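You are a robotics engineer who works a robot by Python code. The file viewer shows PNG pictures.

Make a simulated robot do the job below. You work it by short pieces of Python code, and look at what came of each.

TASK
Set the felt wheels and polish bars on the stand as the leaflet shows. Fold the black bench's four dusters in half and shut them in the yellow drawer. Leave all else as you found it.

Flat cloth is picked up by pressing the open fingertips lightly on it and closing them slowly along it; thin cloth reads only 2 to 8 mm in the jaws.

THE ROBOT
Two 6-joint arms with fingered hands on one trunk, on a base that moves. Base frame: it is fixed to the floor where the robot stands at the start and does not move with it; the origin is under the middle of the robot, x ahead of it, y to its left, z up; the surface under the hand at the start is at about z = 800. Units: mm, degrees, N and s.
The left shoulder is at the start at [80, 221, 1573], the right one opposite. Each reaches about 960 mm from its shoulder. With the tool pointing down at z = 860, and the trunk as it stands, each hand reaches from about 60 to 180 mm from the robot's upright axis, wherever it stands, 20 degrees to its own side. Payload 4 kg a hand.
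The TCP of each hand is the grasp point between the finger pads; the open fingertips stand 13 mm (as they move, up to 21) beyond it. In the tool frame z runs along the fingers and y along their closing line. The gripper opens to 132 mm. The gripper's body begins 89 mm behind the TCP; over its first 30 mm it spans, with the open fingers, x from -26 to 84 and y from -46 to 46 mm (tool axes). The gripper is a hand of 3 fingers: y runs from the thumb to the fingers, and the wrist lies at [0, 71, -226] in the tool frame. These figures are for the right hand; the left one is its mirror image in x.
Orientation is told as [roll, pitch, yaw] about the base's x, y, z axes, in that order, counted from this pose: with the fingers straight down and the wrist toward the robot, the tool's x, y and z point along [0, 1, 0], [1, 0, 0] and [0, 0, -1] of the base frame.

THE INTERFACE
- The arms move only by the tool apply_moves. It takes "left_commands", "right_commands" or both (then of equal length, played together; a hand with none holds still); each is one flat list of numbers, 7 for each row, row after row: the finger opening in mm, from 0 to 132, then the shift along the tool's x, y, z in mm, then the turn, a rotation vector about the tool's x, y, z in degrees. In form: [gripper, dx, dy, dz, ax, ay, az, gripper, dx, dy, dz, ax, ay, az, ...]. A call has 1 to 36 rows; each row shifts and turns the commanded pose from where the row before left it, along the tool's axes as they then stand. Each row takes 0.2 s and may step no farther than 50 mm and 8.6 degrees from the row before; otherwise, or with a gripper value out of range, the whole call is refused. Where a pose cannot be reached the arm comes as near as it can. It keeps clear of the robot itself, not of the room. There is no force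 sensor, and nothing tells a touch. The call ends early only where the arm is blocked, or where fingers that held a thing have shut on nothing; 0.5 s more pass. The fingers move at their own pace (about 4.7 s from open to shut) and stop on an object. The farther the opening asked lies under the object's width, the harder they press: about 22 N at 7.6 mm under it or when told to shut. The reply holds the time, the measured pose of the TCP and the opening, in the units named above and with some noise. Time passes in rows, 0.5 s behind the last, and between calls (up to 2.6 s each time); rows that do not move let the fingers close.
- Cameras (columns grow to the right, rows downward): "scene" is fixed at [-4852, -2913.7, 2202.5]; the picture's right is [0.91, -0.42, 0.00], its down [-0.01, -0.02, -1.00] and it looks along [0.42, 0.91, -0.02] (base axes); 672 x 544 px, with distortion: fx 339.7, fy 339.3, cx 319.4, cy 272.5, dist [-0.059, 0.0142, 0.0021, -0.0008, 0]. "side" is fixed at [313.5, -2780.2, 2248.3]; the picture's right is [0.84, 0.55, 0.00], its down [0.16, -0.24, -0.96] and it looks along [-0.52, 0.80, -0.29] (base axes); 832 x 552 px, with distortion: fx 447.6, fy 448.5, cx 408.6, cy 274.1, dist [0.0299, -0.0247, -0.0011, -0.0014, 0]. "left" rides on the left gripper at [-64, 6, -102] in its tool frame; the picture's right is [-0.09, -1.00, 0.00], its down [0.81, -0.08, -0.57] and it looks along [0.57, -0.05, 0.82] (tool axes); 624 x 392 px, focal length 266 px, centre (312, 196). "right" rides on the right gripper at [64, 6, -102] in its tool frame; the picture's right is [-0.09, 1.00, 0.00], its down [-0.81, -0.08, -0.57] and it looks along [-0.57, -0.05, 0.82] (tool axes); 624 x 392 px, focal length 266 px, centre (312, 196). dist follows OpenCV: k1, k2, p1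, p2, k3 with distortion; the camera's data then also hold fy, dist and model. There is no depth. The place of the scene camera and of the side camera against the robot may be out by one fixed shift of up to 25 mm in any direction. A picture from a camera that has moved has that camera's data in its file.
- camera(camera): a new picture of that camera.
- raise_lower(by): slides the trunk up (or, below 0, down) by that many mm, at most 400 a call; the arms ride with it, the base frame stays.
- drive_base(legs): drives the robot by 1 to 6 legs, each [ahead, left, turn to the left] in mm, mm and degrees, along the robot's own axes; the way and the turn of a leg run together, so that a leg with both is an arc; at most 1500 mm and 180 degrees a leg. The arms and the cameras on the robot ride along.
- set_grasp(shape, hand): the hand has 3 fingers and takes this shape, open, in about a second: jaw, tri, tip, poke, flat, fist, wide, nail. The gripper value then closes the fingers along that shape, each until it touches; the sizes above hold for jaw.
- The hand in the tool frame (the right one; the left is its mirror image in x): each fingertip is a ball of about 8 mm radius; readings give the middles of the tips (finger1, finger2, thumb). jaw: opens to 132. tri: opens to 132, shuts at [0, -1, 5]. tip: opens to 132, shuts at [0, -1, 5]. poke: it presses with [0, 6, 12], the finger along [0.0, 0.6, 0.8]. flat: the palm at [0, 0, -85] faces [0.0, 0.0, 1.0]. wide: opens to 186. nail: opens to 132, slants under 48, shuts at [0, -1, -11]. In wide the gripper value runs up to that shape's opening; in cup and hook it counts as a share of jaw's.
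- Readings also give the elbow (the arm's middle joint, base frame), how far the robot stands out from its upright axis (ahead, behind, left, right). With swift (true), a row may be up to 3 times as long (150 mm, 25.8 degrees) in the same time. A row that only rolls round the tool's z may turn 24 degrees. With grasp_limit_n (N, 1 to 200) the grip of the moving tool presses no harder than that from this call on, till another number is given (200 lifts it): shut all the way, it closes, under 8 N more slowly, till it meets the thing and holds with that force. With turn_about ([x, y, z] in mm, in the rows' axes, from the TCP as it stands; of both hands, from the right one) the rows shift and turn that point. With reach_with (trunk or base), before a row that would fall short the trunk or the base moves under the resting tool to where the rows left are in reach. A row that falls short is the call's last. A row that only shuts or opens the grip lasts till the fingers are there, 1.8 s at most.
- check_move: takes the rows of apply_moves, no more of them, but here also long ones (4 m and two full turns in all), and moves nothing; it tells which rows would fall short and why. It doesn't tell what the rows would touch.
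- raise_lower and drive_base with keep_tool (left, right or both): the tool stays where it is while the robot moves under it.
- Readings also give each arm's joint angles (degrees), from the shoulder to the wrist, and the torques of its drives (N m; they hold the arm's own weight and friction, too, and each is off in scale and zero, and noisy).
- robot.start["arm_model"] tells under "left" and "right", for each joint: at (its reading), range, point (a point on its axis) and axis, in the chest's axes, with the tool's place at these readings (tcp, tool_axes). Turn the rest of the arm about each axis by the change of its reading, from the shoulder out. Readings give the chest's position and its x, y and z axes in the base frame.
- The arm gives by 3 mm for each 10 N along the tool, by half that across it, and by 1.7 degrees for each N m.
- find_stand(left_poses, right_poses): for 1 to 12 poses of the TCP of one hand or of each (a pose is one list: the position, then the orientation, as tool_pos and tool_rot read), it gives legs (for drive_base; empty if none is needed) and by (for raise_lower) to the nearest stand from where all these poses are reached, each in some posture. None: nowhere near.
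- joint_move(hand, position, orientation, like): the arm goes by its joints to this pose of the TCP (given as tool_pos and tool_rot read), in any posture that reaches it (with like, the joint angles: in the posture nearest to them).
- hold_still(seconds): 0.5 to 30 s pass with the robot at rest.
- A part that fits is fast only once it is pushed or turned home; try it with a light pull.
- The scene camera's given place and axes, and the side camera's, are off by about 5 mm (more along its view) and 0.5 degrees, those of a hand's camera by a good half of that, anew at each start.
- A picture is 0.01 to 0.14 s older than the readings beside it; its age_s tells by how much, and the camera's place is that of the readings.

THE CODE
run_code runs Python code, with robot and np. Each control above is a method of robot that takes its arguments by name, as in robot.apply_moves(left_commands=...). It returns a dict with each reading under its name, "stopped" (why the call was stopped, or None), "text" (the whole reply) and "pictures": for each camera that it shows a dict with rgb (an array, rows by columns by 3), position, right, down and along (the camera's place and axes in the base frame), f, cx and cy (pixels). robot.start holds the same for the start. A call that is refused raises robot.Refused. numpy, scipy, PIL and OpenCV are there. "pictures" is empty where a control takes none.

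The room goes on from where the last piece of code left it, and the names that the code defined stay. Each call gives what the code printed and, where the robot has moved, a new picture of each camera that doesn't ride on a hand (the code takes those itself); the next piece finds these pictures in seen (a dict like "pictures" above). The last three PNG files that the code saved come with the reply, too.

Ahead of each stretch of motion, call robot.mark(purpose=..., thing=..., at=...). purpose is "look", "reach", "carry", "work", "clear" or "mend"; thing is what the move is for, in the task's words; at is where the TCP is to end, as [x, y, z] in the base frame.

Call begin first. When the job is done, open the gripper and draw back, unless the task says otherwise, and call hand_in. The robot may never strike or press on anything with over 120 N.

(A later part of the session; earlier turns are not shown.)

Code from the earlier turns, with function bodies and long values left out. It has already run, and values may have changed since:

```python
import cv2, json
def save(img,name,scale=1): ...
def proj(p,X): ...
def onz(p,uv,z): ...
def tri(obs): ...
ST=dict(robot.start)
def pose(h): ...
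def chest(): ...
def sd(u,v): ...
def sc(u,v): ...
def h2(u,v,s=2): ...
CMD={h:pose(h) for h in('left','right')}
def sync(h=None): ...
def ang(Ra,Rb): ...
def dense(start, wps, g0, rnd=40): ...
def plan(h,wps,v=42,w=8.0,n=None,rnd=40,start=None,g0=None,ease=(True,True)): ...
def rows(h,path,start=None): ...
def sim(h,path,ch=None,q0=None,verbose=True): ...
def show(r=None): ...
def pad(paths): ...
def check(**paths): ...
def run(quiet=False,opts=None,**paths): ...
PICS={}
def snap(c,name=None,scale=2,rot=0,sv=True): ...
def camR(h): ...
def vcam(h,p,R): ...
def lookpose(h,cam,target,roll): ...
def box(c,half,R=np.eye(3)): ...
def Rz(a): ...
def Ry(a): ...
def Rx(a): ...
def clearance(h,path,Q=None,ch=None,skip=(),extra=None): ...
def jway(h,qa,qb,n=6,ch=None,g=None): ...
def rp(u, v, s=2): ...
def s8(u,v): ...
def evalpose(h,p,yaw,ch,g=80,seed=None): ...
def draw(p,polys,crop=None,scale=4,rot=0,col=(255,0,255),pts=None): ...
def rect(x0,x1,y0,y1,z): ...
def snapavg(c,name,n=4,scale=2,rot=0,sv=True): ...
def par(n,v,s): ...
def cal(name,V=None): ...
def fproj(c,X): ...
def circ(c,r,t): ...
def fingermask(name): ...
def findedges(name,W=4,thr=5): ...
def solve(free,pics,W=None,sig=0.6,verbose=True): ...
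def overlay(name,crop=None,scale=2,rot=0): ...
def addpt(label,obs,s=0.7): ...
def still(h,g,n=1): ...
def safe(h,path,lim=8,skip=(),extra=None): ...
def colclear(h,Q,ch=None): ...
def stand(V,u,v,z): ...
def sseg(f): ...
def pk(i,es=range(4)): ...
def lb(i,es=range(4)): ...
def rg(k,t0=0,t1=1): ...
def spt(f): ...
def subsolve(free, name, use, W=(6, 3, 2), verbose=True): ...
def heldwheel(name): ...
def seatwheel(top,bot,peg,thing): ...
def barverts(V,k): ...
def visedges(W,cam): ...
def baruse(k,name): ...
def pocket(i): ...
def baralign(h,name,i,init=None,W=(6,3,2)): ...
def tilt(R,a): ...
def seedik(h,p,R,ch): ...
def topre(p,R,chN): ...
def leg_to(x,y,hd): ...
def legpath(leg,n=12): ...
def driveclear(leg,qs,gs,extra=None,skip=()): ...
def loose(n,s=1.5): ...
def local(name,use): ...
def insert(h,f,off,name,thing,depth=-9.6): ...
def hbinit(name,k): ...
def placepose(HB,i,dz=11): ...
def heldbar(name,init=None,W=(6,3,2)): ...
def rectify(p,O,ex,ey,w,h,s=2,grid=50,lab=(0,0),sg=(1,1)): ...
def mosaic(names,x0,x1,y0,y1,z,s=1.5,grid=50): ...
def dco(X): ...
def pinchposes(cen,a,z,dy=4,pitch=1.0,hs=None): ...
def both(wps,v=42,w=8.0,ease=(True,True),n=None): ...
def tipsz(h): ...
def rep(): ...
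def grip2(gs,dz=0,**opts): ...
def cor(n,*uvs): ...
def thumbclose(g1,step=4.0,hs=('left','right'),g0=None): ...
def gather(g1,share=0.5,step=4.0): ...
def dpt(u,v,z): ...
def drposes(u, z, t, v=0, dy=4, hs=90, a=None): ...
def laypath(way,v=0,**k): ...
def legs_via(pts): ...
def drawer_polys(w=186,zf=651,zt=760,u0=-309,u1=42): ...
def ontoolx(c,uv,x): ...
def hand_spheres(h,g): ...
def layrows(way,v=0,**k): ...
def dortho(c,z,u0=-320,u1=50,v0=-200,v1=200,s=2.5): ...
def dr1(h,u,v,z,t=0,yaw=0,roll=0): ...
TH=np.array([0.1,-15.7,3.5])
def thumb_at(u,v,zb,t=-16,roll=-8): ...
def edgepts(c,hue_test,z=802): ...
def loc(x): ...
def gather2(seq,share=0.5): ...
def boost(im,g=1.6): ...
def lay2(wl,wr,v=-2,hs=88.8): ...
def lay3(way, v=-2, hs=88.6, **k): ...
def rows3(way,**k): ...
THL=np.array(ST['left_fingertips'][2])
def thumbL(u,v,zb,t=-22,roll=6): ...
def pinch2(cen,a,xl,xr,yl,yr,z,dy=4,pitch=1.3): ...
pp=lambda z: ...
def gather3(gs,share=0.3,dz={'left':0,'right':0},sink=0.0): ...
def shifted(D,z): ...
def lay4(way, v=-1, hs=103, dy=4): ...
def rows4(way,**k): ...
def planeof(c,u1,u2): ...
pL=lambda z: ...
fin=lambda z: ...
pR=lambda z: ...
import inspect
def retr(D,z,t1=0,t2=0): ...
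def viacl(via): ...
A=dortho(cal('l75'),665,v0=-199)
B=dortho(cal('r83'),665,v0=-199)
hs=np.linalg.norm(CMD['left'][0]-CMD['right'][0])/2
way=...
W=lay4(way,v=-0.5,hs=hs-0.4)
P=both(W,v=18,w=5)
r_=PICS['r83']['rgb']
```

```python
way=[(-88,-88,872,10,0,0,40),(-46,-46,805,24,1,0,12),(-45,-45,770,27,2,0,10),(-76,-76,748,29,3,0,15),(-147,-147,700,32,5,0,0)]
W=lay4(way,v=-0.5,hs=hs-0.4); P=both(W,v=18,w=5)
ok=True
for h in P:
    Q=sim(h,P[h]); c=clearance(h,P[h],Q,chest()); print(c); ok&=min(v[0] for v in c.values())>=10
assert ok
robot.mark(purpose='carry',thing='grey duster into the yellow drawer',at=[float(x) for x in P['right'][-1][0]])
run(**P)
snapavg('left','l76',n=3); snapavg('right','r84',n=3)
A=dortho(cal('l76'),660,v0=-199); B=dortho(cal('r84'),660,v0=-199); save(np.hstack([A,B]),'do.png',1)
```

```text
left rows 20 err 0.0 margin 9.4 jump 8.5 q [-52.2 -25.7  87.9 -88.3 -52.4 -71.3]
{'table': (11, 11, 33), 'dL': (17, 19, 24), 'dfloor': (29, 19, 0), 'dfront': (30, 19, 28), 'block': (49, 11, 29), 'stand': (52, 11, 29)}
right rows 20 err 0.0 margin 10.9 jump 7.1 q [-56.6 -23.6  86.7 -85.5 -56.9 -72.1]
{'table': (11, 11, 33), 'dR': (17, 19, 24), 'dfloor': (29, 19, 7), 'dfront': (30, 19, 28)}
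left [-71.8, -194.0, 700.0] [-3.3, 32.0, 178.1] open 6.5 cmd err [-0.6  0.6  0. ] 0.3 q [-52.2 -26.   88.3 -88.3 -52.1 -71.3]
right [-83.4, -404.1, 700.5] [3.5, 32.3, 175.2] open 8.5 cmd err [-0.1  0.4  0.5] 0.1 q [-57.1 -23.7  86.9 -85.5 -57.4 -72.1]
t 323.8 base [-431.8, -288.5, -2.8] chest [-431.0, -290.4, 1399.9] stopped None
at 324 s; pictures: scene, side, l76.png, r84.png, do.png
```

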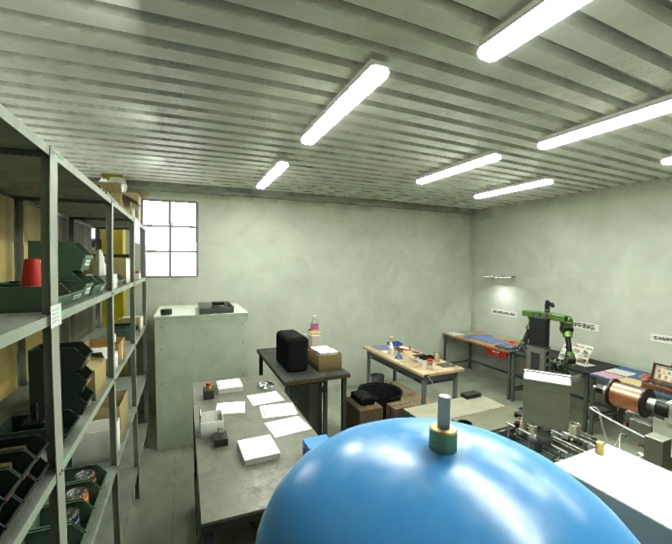

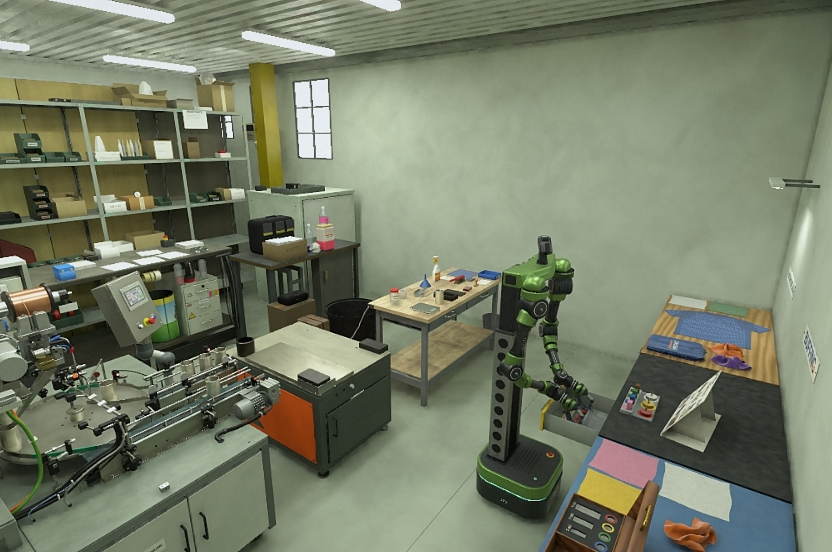

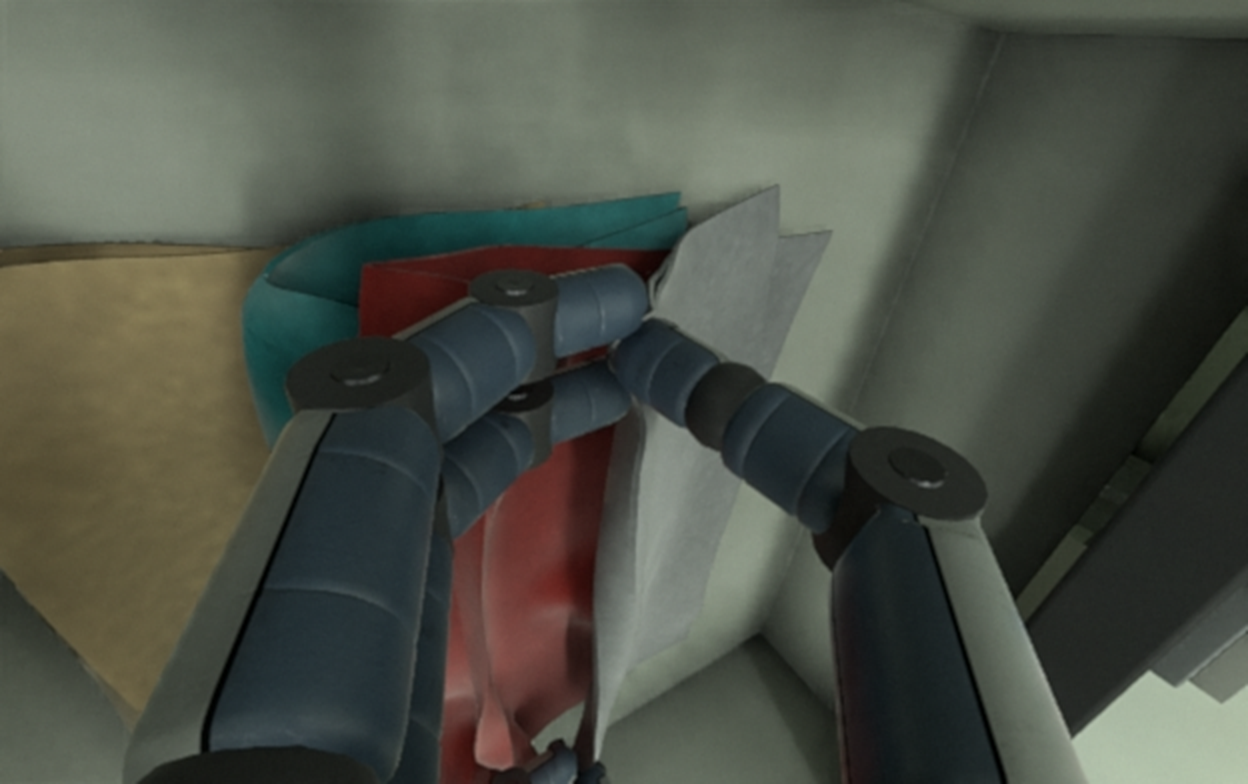

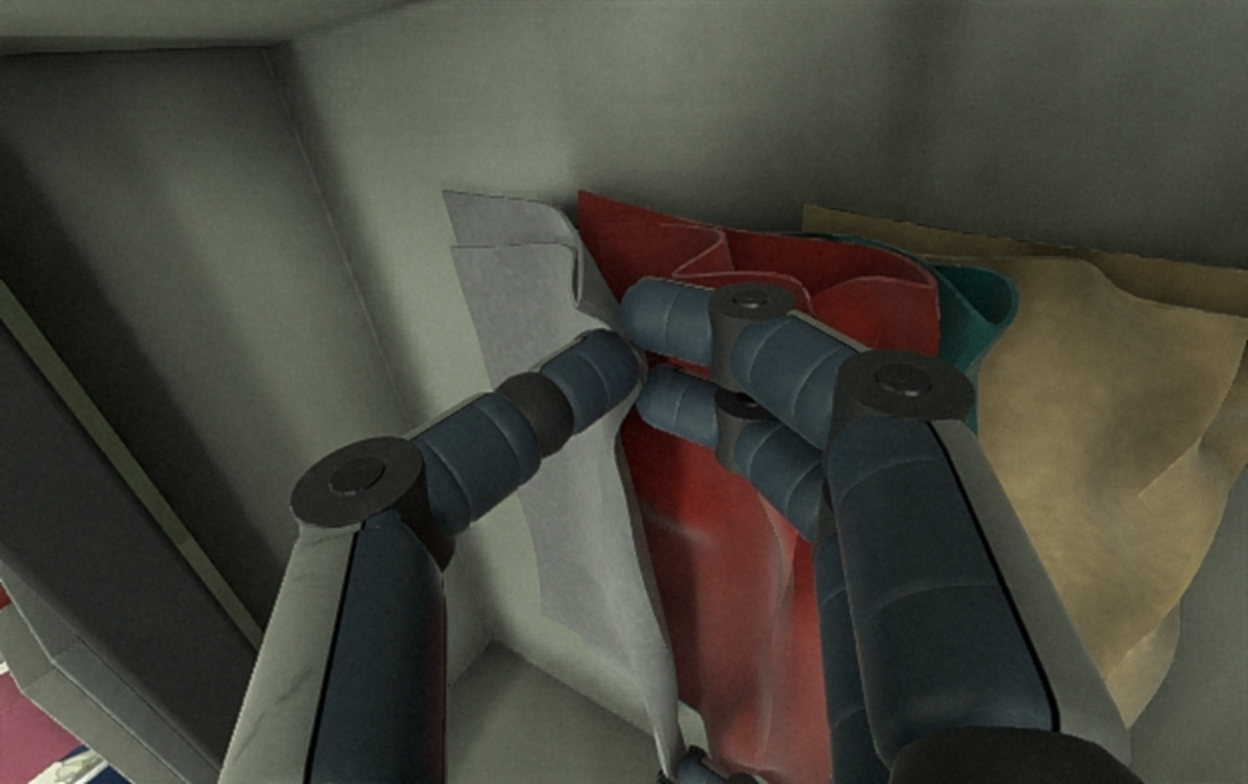

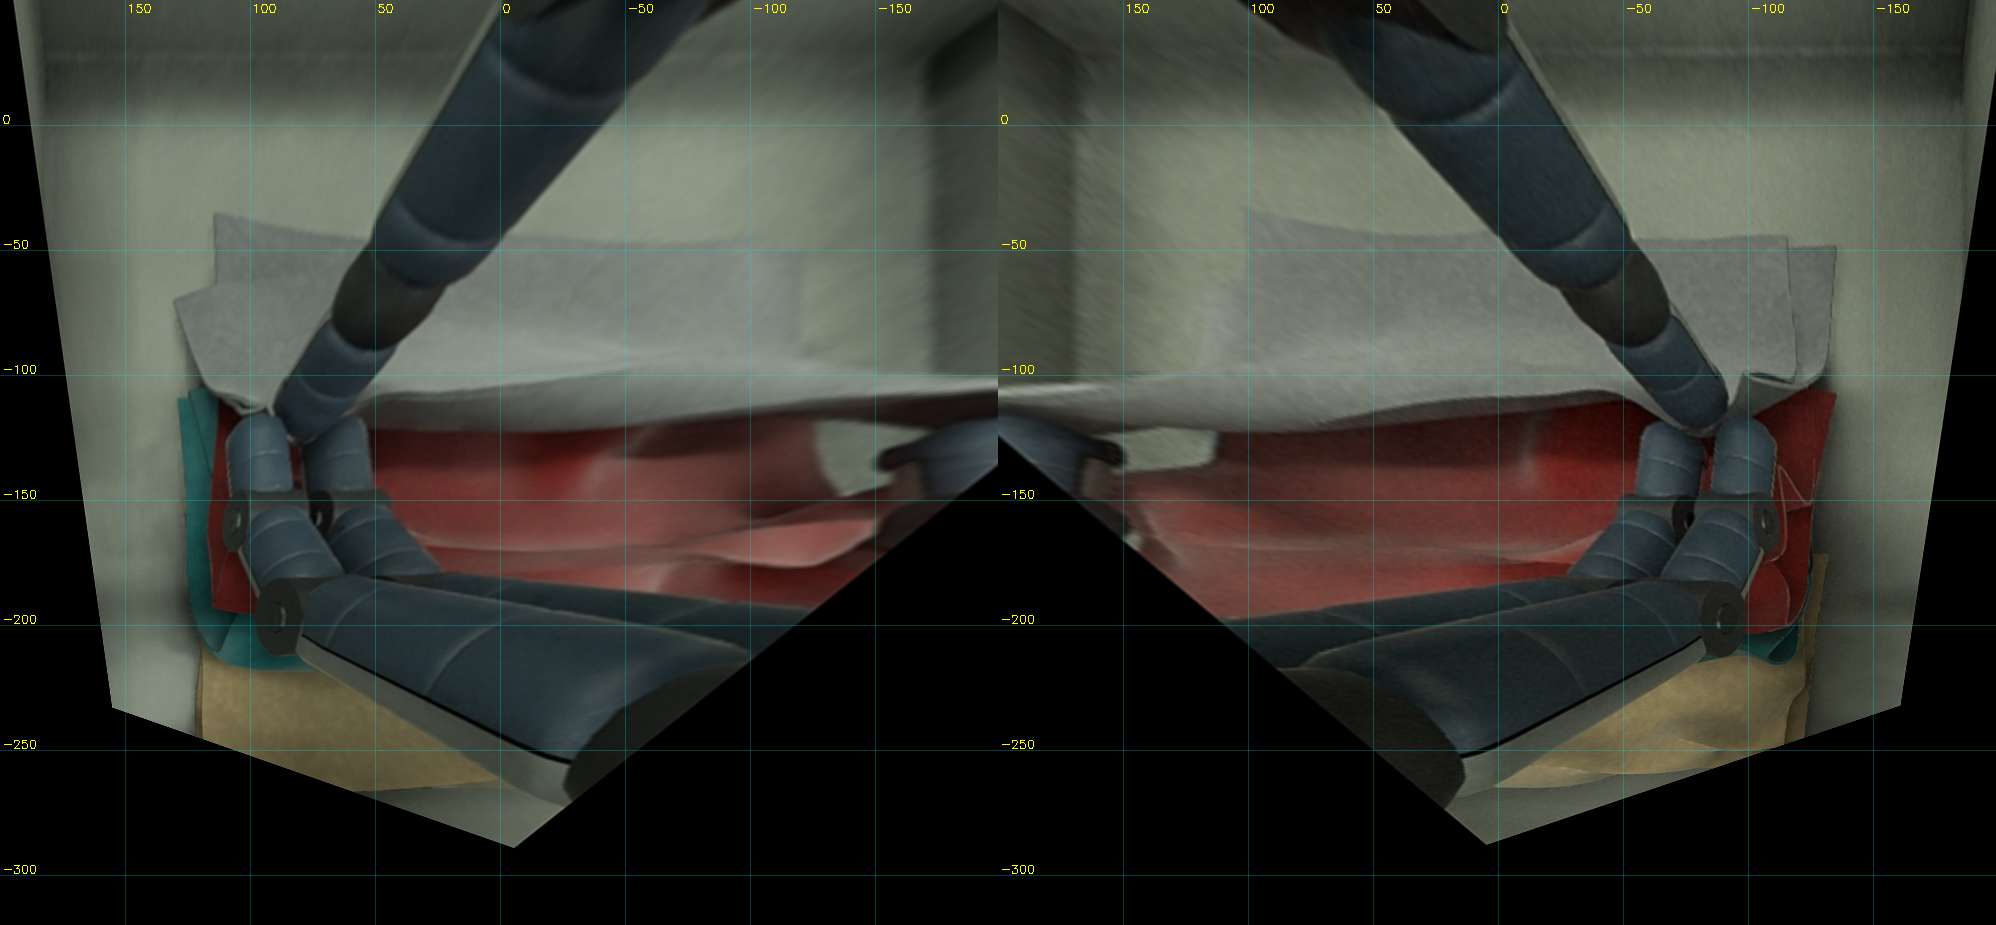

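```python
Pr=rows4([(-148,700,31,5,13),(-151,701.5,28.5,5,19),(-156,705,25,5,24),(-162,712,21,4.5,29),(-166,728,16,4,30),(-164,755,10,3,30),(-158,785,5,1.5,30),(-155,802,2,1,30)],v=-0.5,hs=hs-0.4)
ok=True
for h in Pr:
    Q=sim(h,Pr[h]); c=clearance(h,Pr[h],Q,chest()); print(c); ok&=min(v[0] for v in c.values())>=10
assert ok
robot.mark(purpose='clear',thing='grey duster',at=[float(x) for x in Pr['right'][-1][0]])
run(**Pr)
snapavg('left','l77',n=4); snapavg('right','r85',n=4)
A=dortho(cal('l77'),657,v0=-199); B=dortho(cal('r85'),657,v0=-199); save(np.hstack([A,B]),'do.png',1)
```

```text
left rows 8 err 0.0 margin 29.1 jump 16.0 q [ -31.4  -24.6  117.9  -27.   -60.1 -138.7]
{'dL': (18, 0, 24), 'dfloor': (26, 0, 0), 'dfront': (33, 0, 28)}
right rows 8 err 0.0 margin 30.1 jump 14.7 q [ -35.3  -23.2  116.9  -29.4  -62.6 -134.3]
{'dR': (18, 0, 24), 'dfloor': (26, 0, 7), 'dfront': (33, 0, 28)}
left [-78.9, -193.7, 801.5] [-0.8, 1.9, -179.6] open 30.8 cmd err [ 0.3  0.4 -0.5] 0.3 q [ -31.   -24.8  118.   -26.5  -59.8 -139.3]
right [-90.8, -402.9, 802.1] [0.9, 2.2, 172.9] open 29.1 cmd err [0.5 1.1 0.1] 0.2 q [ -36.   -23.2  117.   -29.8  -62.9 -133.8]
t 326.2 base [-431.8, -288.5, -2.8] chest [-431.1, -290.4, 1399.9] stopped None
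at 326 s; pictures: scene, side, l77.png, r85.png, do.png
```

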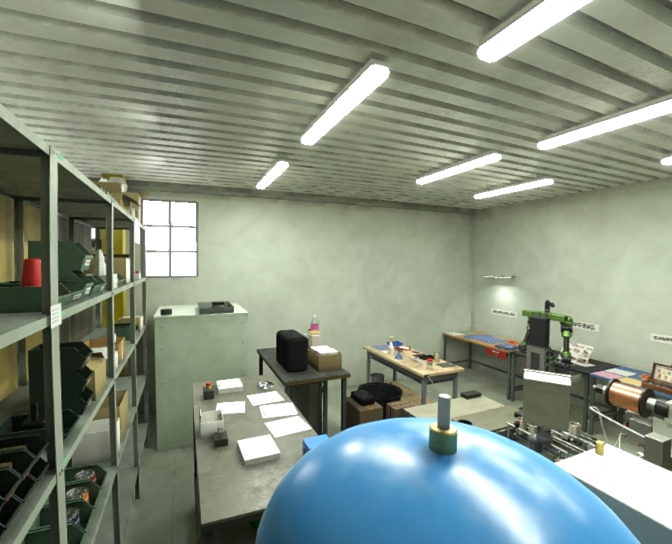

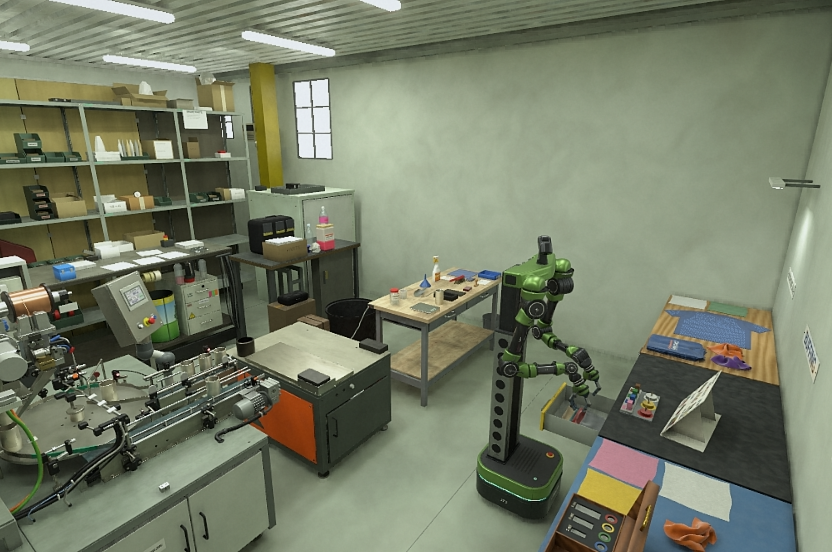

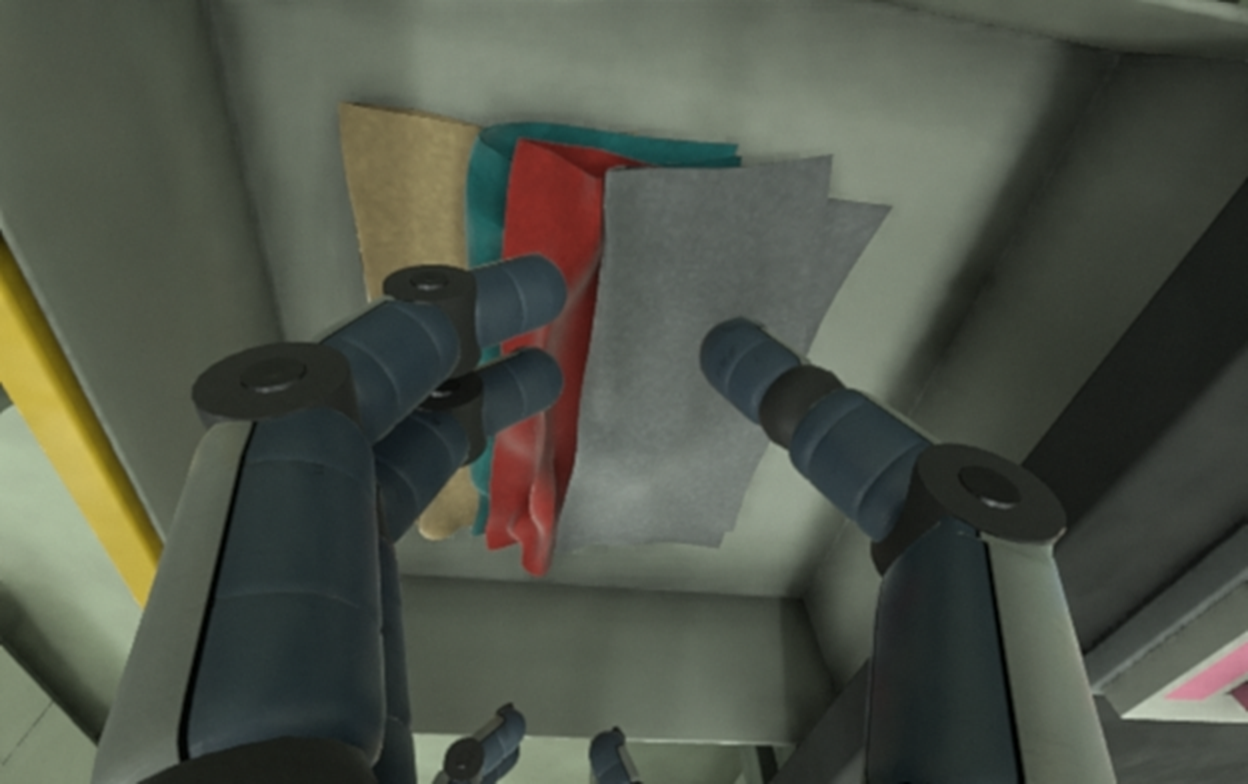

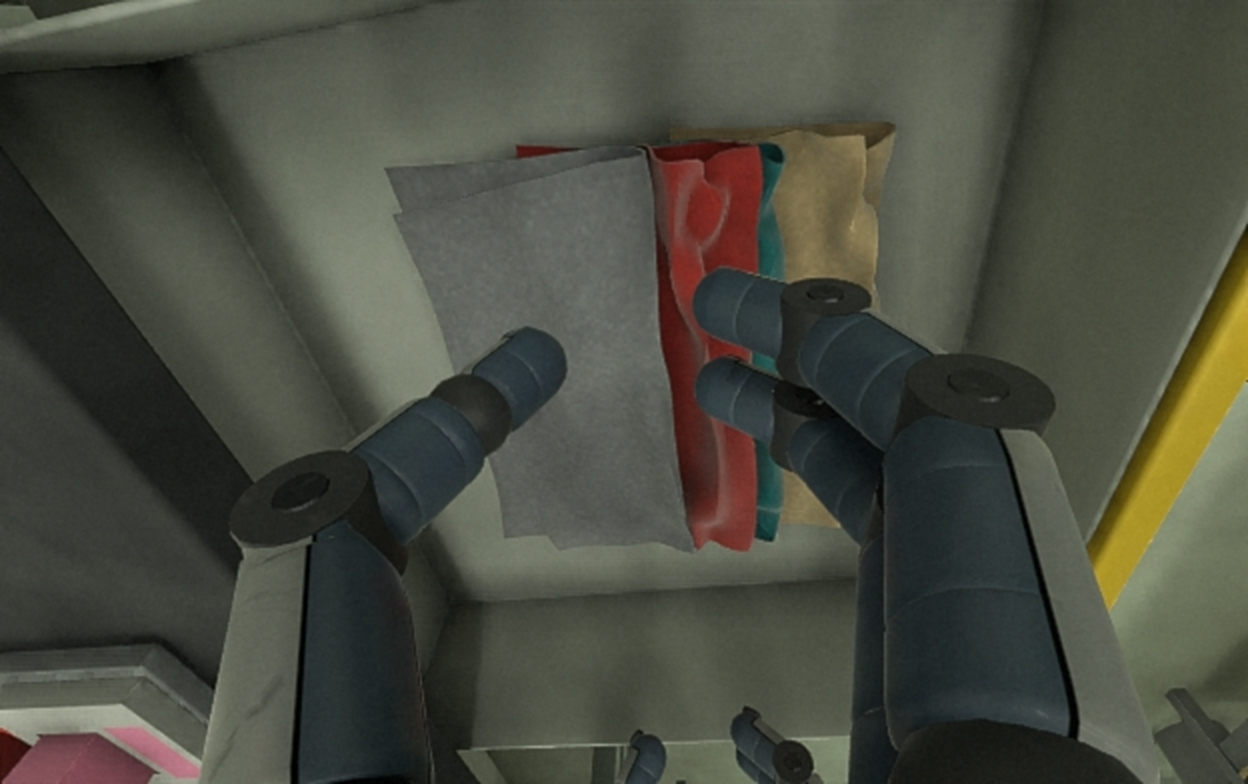

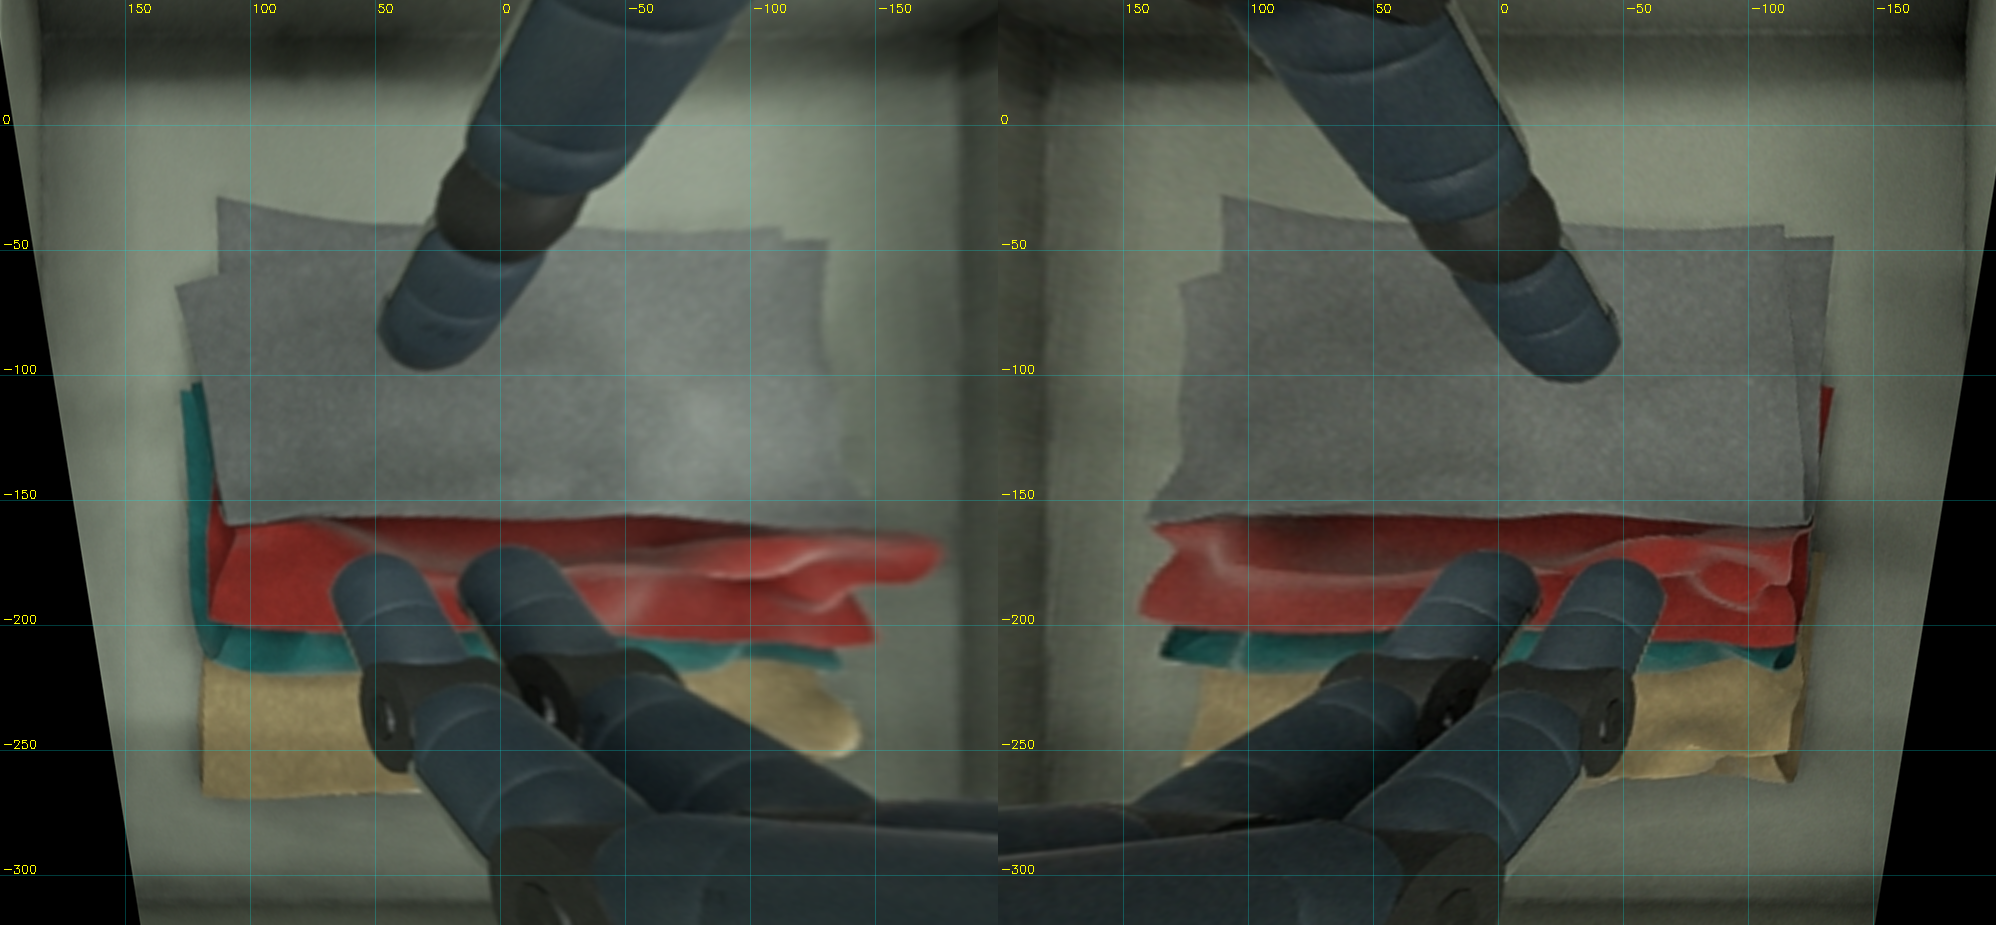

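```python
cl_,cr_=cal('l77'),cal('r85')
for nm,a,b2 in(('top corner',(832,154),(561,549)),('bottom corner',(892,205),(504,537)),('fold end',(606,170),(694,550)),('red corner',(520,139),(750,550)),('R top',(719,546),(394,214)),('R bot',(734,528),(386,169))):
    X,e=tri([(cl_,h2(*a)),(cr_,h2(*b2))]); print(nm,dco(X),e, dco(onz(cl_,h2(*a),656)))
print(THL,TH)
p,R=pose('left'); print((np.array(ST['left_fingertips'])-p)@R)
save(boost(PICS['l77']['rgb'][50:150,330:470].copy()),'z.png',8)
```

```text
top corner [-63.8 130.  654.5] [array([-0.4, -0.1]), array([-0.3,  0.1])] [-64.1 130.2 656. ]
bottom corner [-26.6 113.2 653.8] [array([0.3, 0.1]), array([ 0.2, -0.1])] [-28.2 113.6 656. ]
fold end [-159.9  113.9  676.9] [array([0.9, 0.1]), array([ 0.6, -0.1])] [-159.8  109.3  656. ]
red corner [-194.8  119.8  675.4] [array([-0.1, -0. ]), array([-0., -0.])] [-196.9  116.1  656. ]
R top [ -48.9 -116.8  668.2] [array([1.6, 0.7]), array([ 2.6, -0.7])] [ -45.3 -130.2  656. ]
R bot [ -32.3 -130.6  636.9] [array([-1.6, -0.7]), array([-2.6,  0.7])] [ -39.8 -110.2  656. ]
[ -0.3 -31.9   3.6] [  0.1 -15.7   3.5]
[[-205.2  -41.6  800.9]
 [-205.4  -64.9  802.2]
 [-158.5  -53.5  801.6]]
at 326 s; pictures: z.png
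```

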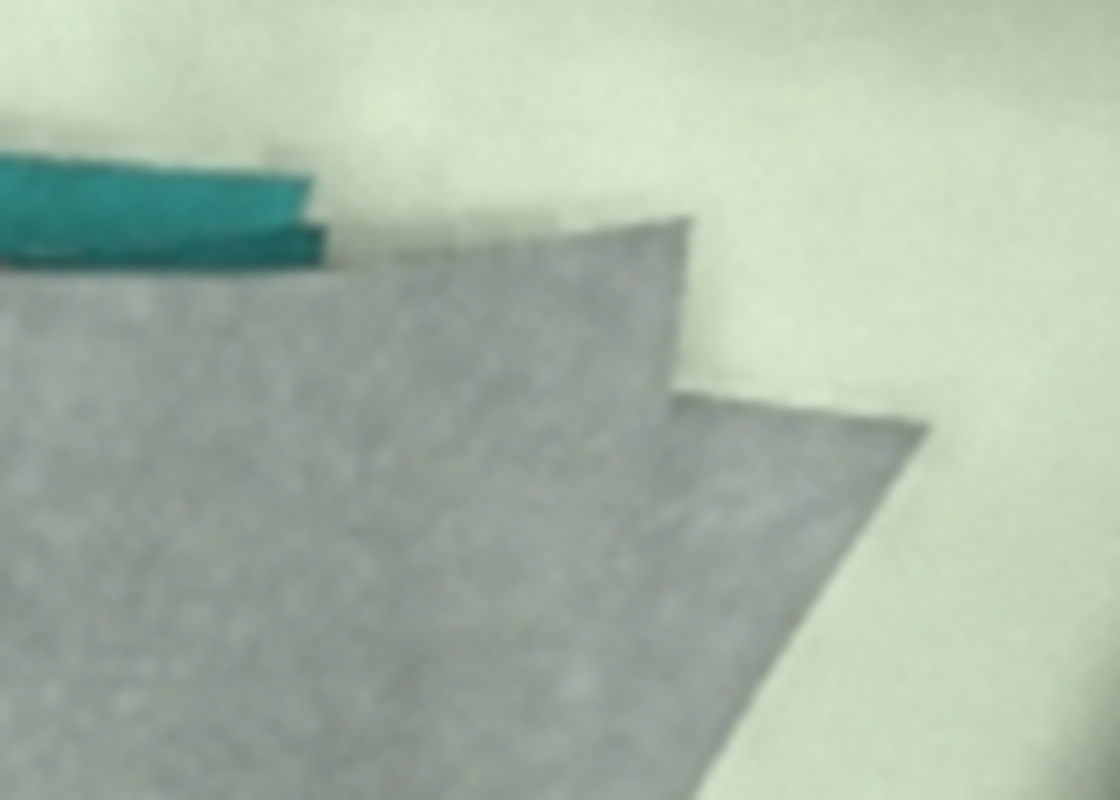

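```python
print(ST['left_fingertips'])
G=100; THL=np.array([-0.3,-8.9-G/2,3.8])
for t,ro in((-15,6),(-16,6),(-14,8)):
    wp=[(*thumbL(-85,112,730,t*0.7,ro*0.7),G*0.85,30),(*thumbL(-71,122.5,672,t,ro),G,0)]
    Pa=plan('left',wp,v=12,w=4,n=14)
    Pb=[(*thumbL(u,v,z,t,ro),G) for u,v,z in((-71,122.5,655),(-55,121.5,655),(-40,120,655),(-43,120,680))]
    Q=sim('left',Pa+Pb); print(t,ro,clearance('left',Pa+Pb,Q,chest()))
    for p,R,g in Pb[::2]: print('   fingers',[dco(p+R@[s*12,8+G/2,5]) for s in(1,-1)])
```

```text
[[-12.4, 23.1, 5.4], [11.0, 23.5, 4.8], [-0.1, -23.5, 4.4]]
left rows 18 err 0.0 margin 21.8 jump 5.9 q [ -22.1   -5.    87.4  -18.7  -63.  -150.2]
-15 6 {'dfloor': (0, 14, 14), 'table': (4, 16, 21), 'dL': (15, 14, 24), 'stand': (56, 16, 21), 'block': (57, 17, 21)}
   fingers [array([-183.1,   99.2,  689.5]), array([-184.7,  122.9,  692.4])]
   fingers [array([-152.1,   96.7,  689.5]), array([-153.7,  120.4,  692.4])]
left rows 18 err 0.0 margin 21.2 jump 5.9 q [ -21.9   -4.4   87.   -18.1  -64.  -150.8]
-16 6 {'dfloor': (0, 14, 14), 'table': (2, 16, 21), 'dL': (15, 14, 24), 'stand': (54, 16, 21), 'block': (55, 17, 21)}
   fingers [array([-182.6,   99. ,  691.5]), array([-184.2,  122.7,  694.4])]
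   fingers [array([-151.6,   96.5,  691.5]), array([-153.2,  120.2,  694.4])]
left rows 18 err 0.0 margin 23.9 jump 5.9 q [ -23.8   -5.    87.   -21.7  -63.1 -148.1]
-14 8 {'dfloor': (0, 14, 14), 'table': (6, 16, 21), 'dL': (18, 14, 24), 'stand': (59, 16, 21)}
   fingers [array([-183.6,   98.5,  686.7]), array([-185.2,  122.2,  690.5])]
   fingers [array([-152.6,   96. ,  686.7]), array([-154.2,  119.7,  690.5])]
at 326 s; pictures: none, as the robot has not moved
```

```python
G=124; THL=np.array([-0.3,-8.9-G/2,4.0]); t,ro=-13,6
wp=[(*thumbL(-88,113,735,t*0.6,ro*0.6),G*0.72,30),(*thumbL(-71,122.5,670,t,ro),G,0)]
Pa=plan('left',wp,v=12,w=4,n=17)
Pb=[(*thumbL(u,v,z,t,ro),G) for u,v,z in((-71,122.5,655),(-55,121.5,655),(-40,120,655),(-43,120,680))]
Q=sim('left',Pa+Pb); c=clearance('left',Pa+Pb,Q,chest()); print(c)
for p,R,g in Pb[::2]: print('   fingers',[dco(p+R@[s*12,8+G/2,5]) for s in(1,-1)])
print([(tuple(np.round(dco(p))),round(g)) for p,R,g in Pa])
assert min(v[0] for k,v in c.items() if k!='dfloor')>=10
robot.mark(purpose='mend',thing='grey duster (even up the upper corner)',at=[float(x) for x in Pa[-1][0]])
run(left=Pa)
p,R=pose('left'); print(ST['left_fingertips'],[dco(p+R@np.array(x)) for x in ST['left_fingertips']])
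snapavg('left','l78',n=4); snapavg('right','r86',n=4)
```

```text
left rows 21 err 0.0 margin 24.0 jump 5.8 q [ -23.6   -7.8   90.3  -20.3  -61.8 -148. ]
{'dfloor': (1, 19, 14), 'dL': (16, 17, 24), 'table': (17, 20, 32)}
   fingers [array([-207.3,   97.3,  691. ]), array([-209. ,  121.1,  693.9])]
   fingers [array([-176.3,   94.8,  691. ]), array([-178. ,  118.6,  693.9])]
[((np.float64(-155.0), np.float64(105.0), np.float64(799.0)), 34), ((np.float64(-156.0), np.float64(105.0), np.float64(792.0)), 43), ((np.float64(-156.0), np.float64(106.0), np.float64(785.0)), 52), ((np.float64(-156.0), np.float64(106.0), np.float64(778.0)), 61), ((np.float64(-156.0), np.float64(106.0), np.float64(772.0)), 69), ((np.float64(-156.0), np.float64(107.0), np.float64(765.0)), 76), ((np.float64(-155.0), np.float64(107.0), np.float64(758.0)), 83), ((np.float64(-154.0), np.float64(108.0), np.float64(752.0)), 89), ((np.float64(-153.0), np.float64(109.0), np.float64(745.0)), 94), ((np.float64(-152.0), np.float64(110.0), np.float64(738.0)), 99), ((np.float64(-150.0), np.float64(110.0), np.float64(732.0)), 103), ((np.float64(-148.0), np.float64(111.0), np.float64(726.0)), 107), ((np.float64(-146.0), np.float64(112.0), np.float64(719.0)), 111), ((np.float64(-144.0), np.float64(113.0), np.float64(713.0)), 115), ((np.float64(-142.0), np.float64(114.0), np.float64(706.0)), 119), ((np.float64(-140.0), np.float64(115.0), np.float64(700.0)), 122), ((np.float64(-139.0), np.float64(115.0), np.float64(697.0)), 124)]
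left [-62.0, -184.2, 696.3] [-6.8, -12.6, -177.9] open 125.1 cmd err [ 0.6  0.3 -0.8] 0.3 q [ -25.   -11.6   92.1  -20.9  -60.3 -145.8]
right [-90.3, -403.0, 801.8] [1.0, 2.2, 172.9] open 29.1 cmd err [ 1.   1.  -0.2] 0.3 q [ -36.   -23.2  116.9  -29.9  -62.9 -133.8]
t 329.9 base [-431.8, -288.5, -2.8] chest [-430.4, -290.6, 1399.9] stopped None
[[-11.0, 70.0, 5.7], [12.0, 69.3, 6.6], [0.0, -71.0, 4.1]] [array([-208.4,  120.6,  707.3]), array([-206.4,   97.9,  703.6]), array([-70.3, 122.4, 676.8])]
at 330 s; pictures: scene, side, l78.png, r86.png
```

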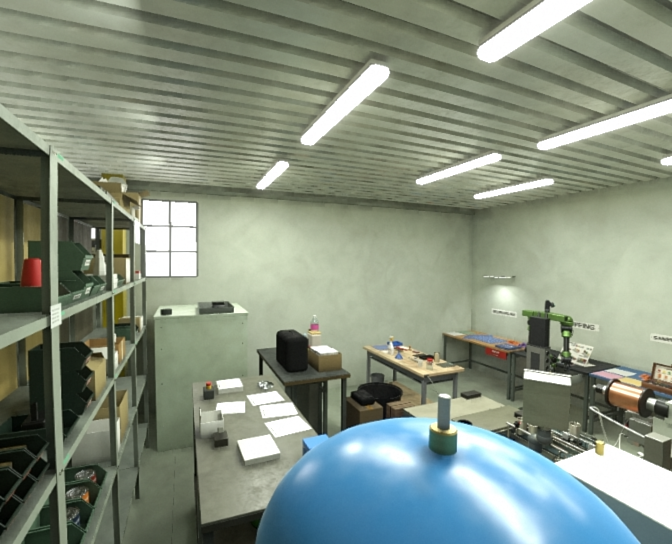

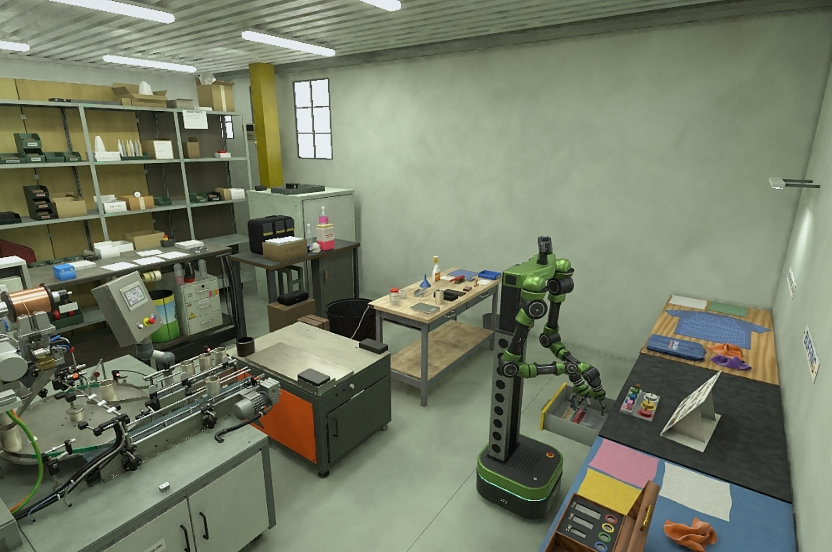

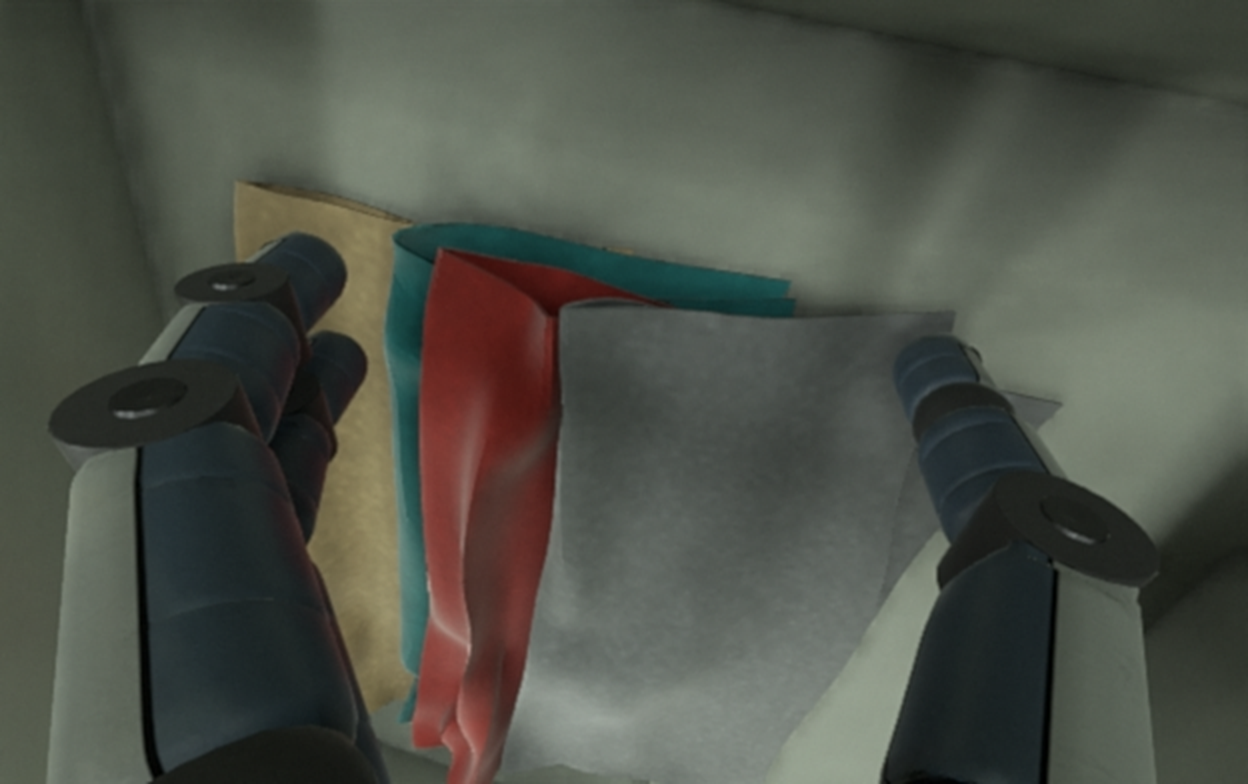

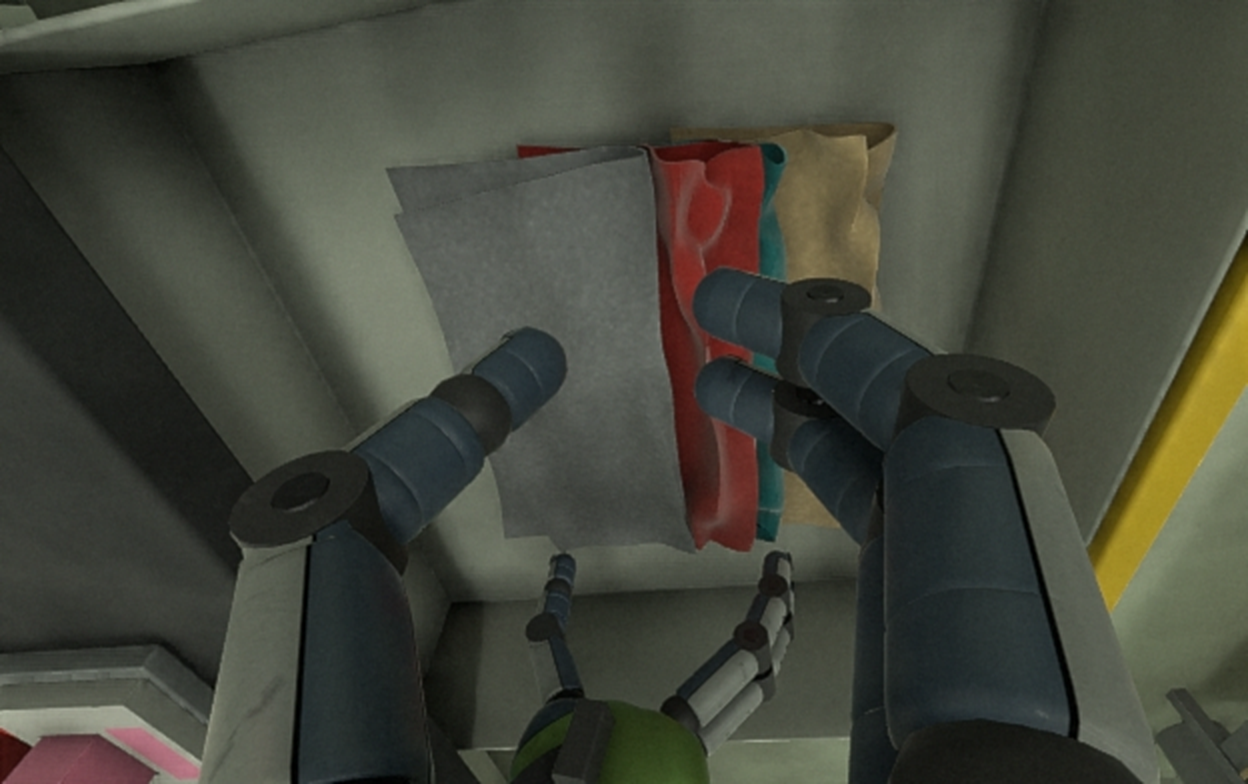

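```python
c=cal('l78')
print('corner',dco(onz(c,h2(954,310),655.5)),'edge',dco(onz(c,h2(880,314),657)),'bottom',dco(onz(c,h2(1062,403),655)))
p,R=pose('left'); T=p+R@np.array(ST['left_fingertips'][2])
print('thumb px',(proj(c,T)+0.5)*2, 'target px',(proj(c,dpt(-71,122.5,655))+0.5)*2)
im=cv2.resize(boost(c['rgb'][130:230,420:540].copy()),None,fx=8,fy=8,interpolation=cv2.INTER_CUBIC)
for X,col in((T,(255,0,0)),(dpt(-71,122.5,655),(0,255,0))):
    uv=(proj(c,X)+0.5-[420,130])*8; cv2.circle(im,(int(uv[0]),int(uv[1])),4,col,-1)
uv=(proj(c,T)+0.5-[420,130])*8; cv2.circle(im,(int(uv[0]),int(uv[1])),int(8*266*8/((T-c['position'])@c['along'])),(255,0,0),1)
save(im,'z.png',1)
```

```text
corner [-64.6 130.7 655.5] edge [-81.6 125.6 657. ] bottom [-28.  113.5 655. ]
thumb px [942.9 368.1] target px [914.3 332.6]
at 330 s; pictures: z.png
```

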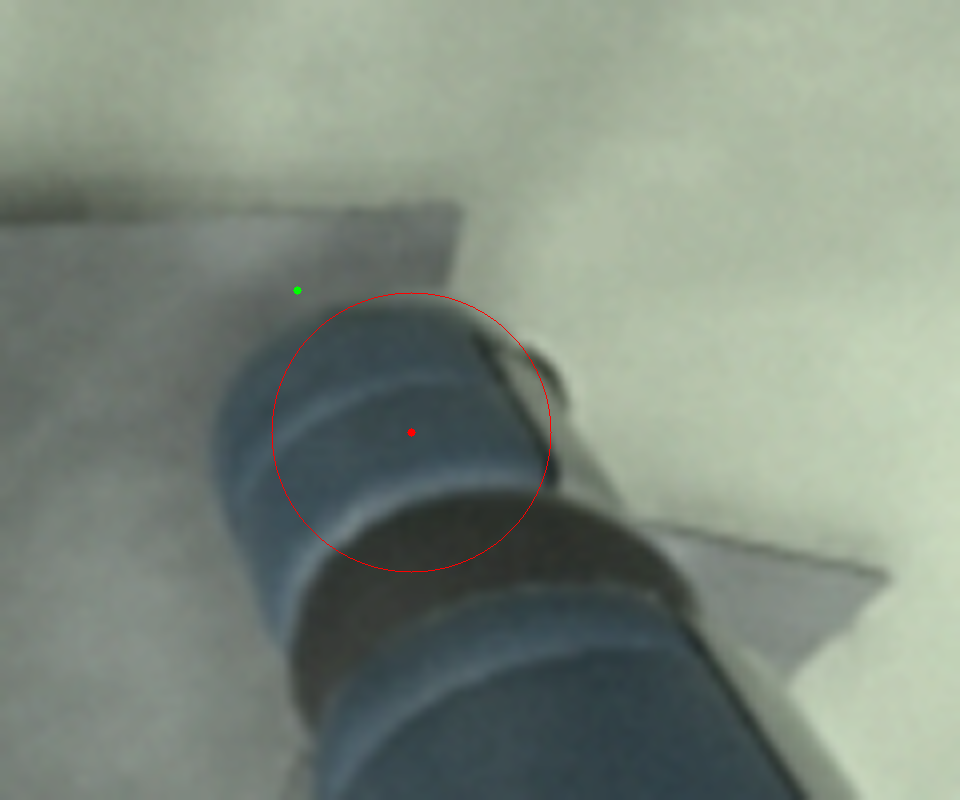

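```python
Pb=[(*thumbL(u,v,z,t,ro),G) for u,v,z in((-70.7,122.6,663),(-70.7,122.7,657.5),(-70.7,122.7,655),(-68,122.5,654.9),(-63,122.1,654.9),(-57,121.6,654.9),(-51,121,654.9),(-45,120.4,654.9),(-41,120,654.9))]
robot.mark(purpose='mend',thing='grey duster (even up the upper corner)',at=[float(x) for x in Pb[-1][0]])
run(left=Pb)
p,R=pose('left'); print([dco(p+R@np.array(x)) for x in ST['left_fingertips']])
snapavg('left','l79',n=4); snapavg('right','r87',n=4,sv=False)
A=dortho(cal('l79'),656,v0=-199); B=dortho(cal('r87'),656,v0=-199); save(np.hstack([A,B]),'do.png',1)
```

```text
left [-31.7, -188.5, 682.1] [-6.8, -12.4, -177.9] open 122.9 cmd err [1.1 0.2 0.1] 0.3 q [ -23.2   -6.8   85.   -20.9  -57.4 -146.7]
right [-90.4, -403.0, 801.8] [1.0, 2.2, 172.9] open 29.1 cmd err [ 0.9  1.  -0.2] 0.3 q [ -36.   -23.2  116.9  -29.9  -62.9 -133.8]
t 332.3 base [-431.8, -288.5, -2.8] chest [-430.5, -290.7, 1399.9] stopped None
[array([-178. ,  118. ,  692.9]), array([-175.9,   95.4,  689.2]), array([-39.9, 120. , 663.8])]
at 332 s; pictures: scene, side, l79.png, do.png
```

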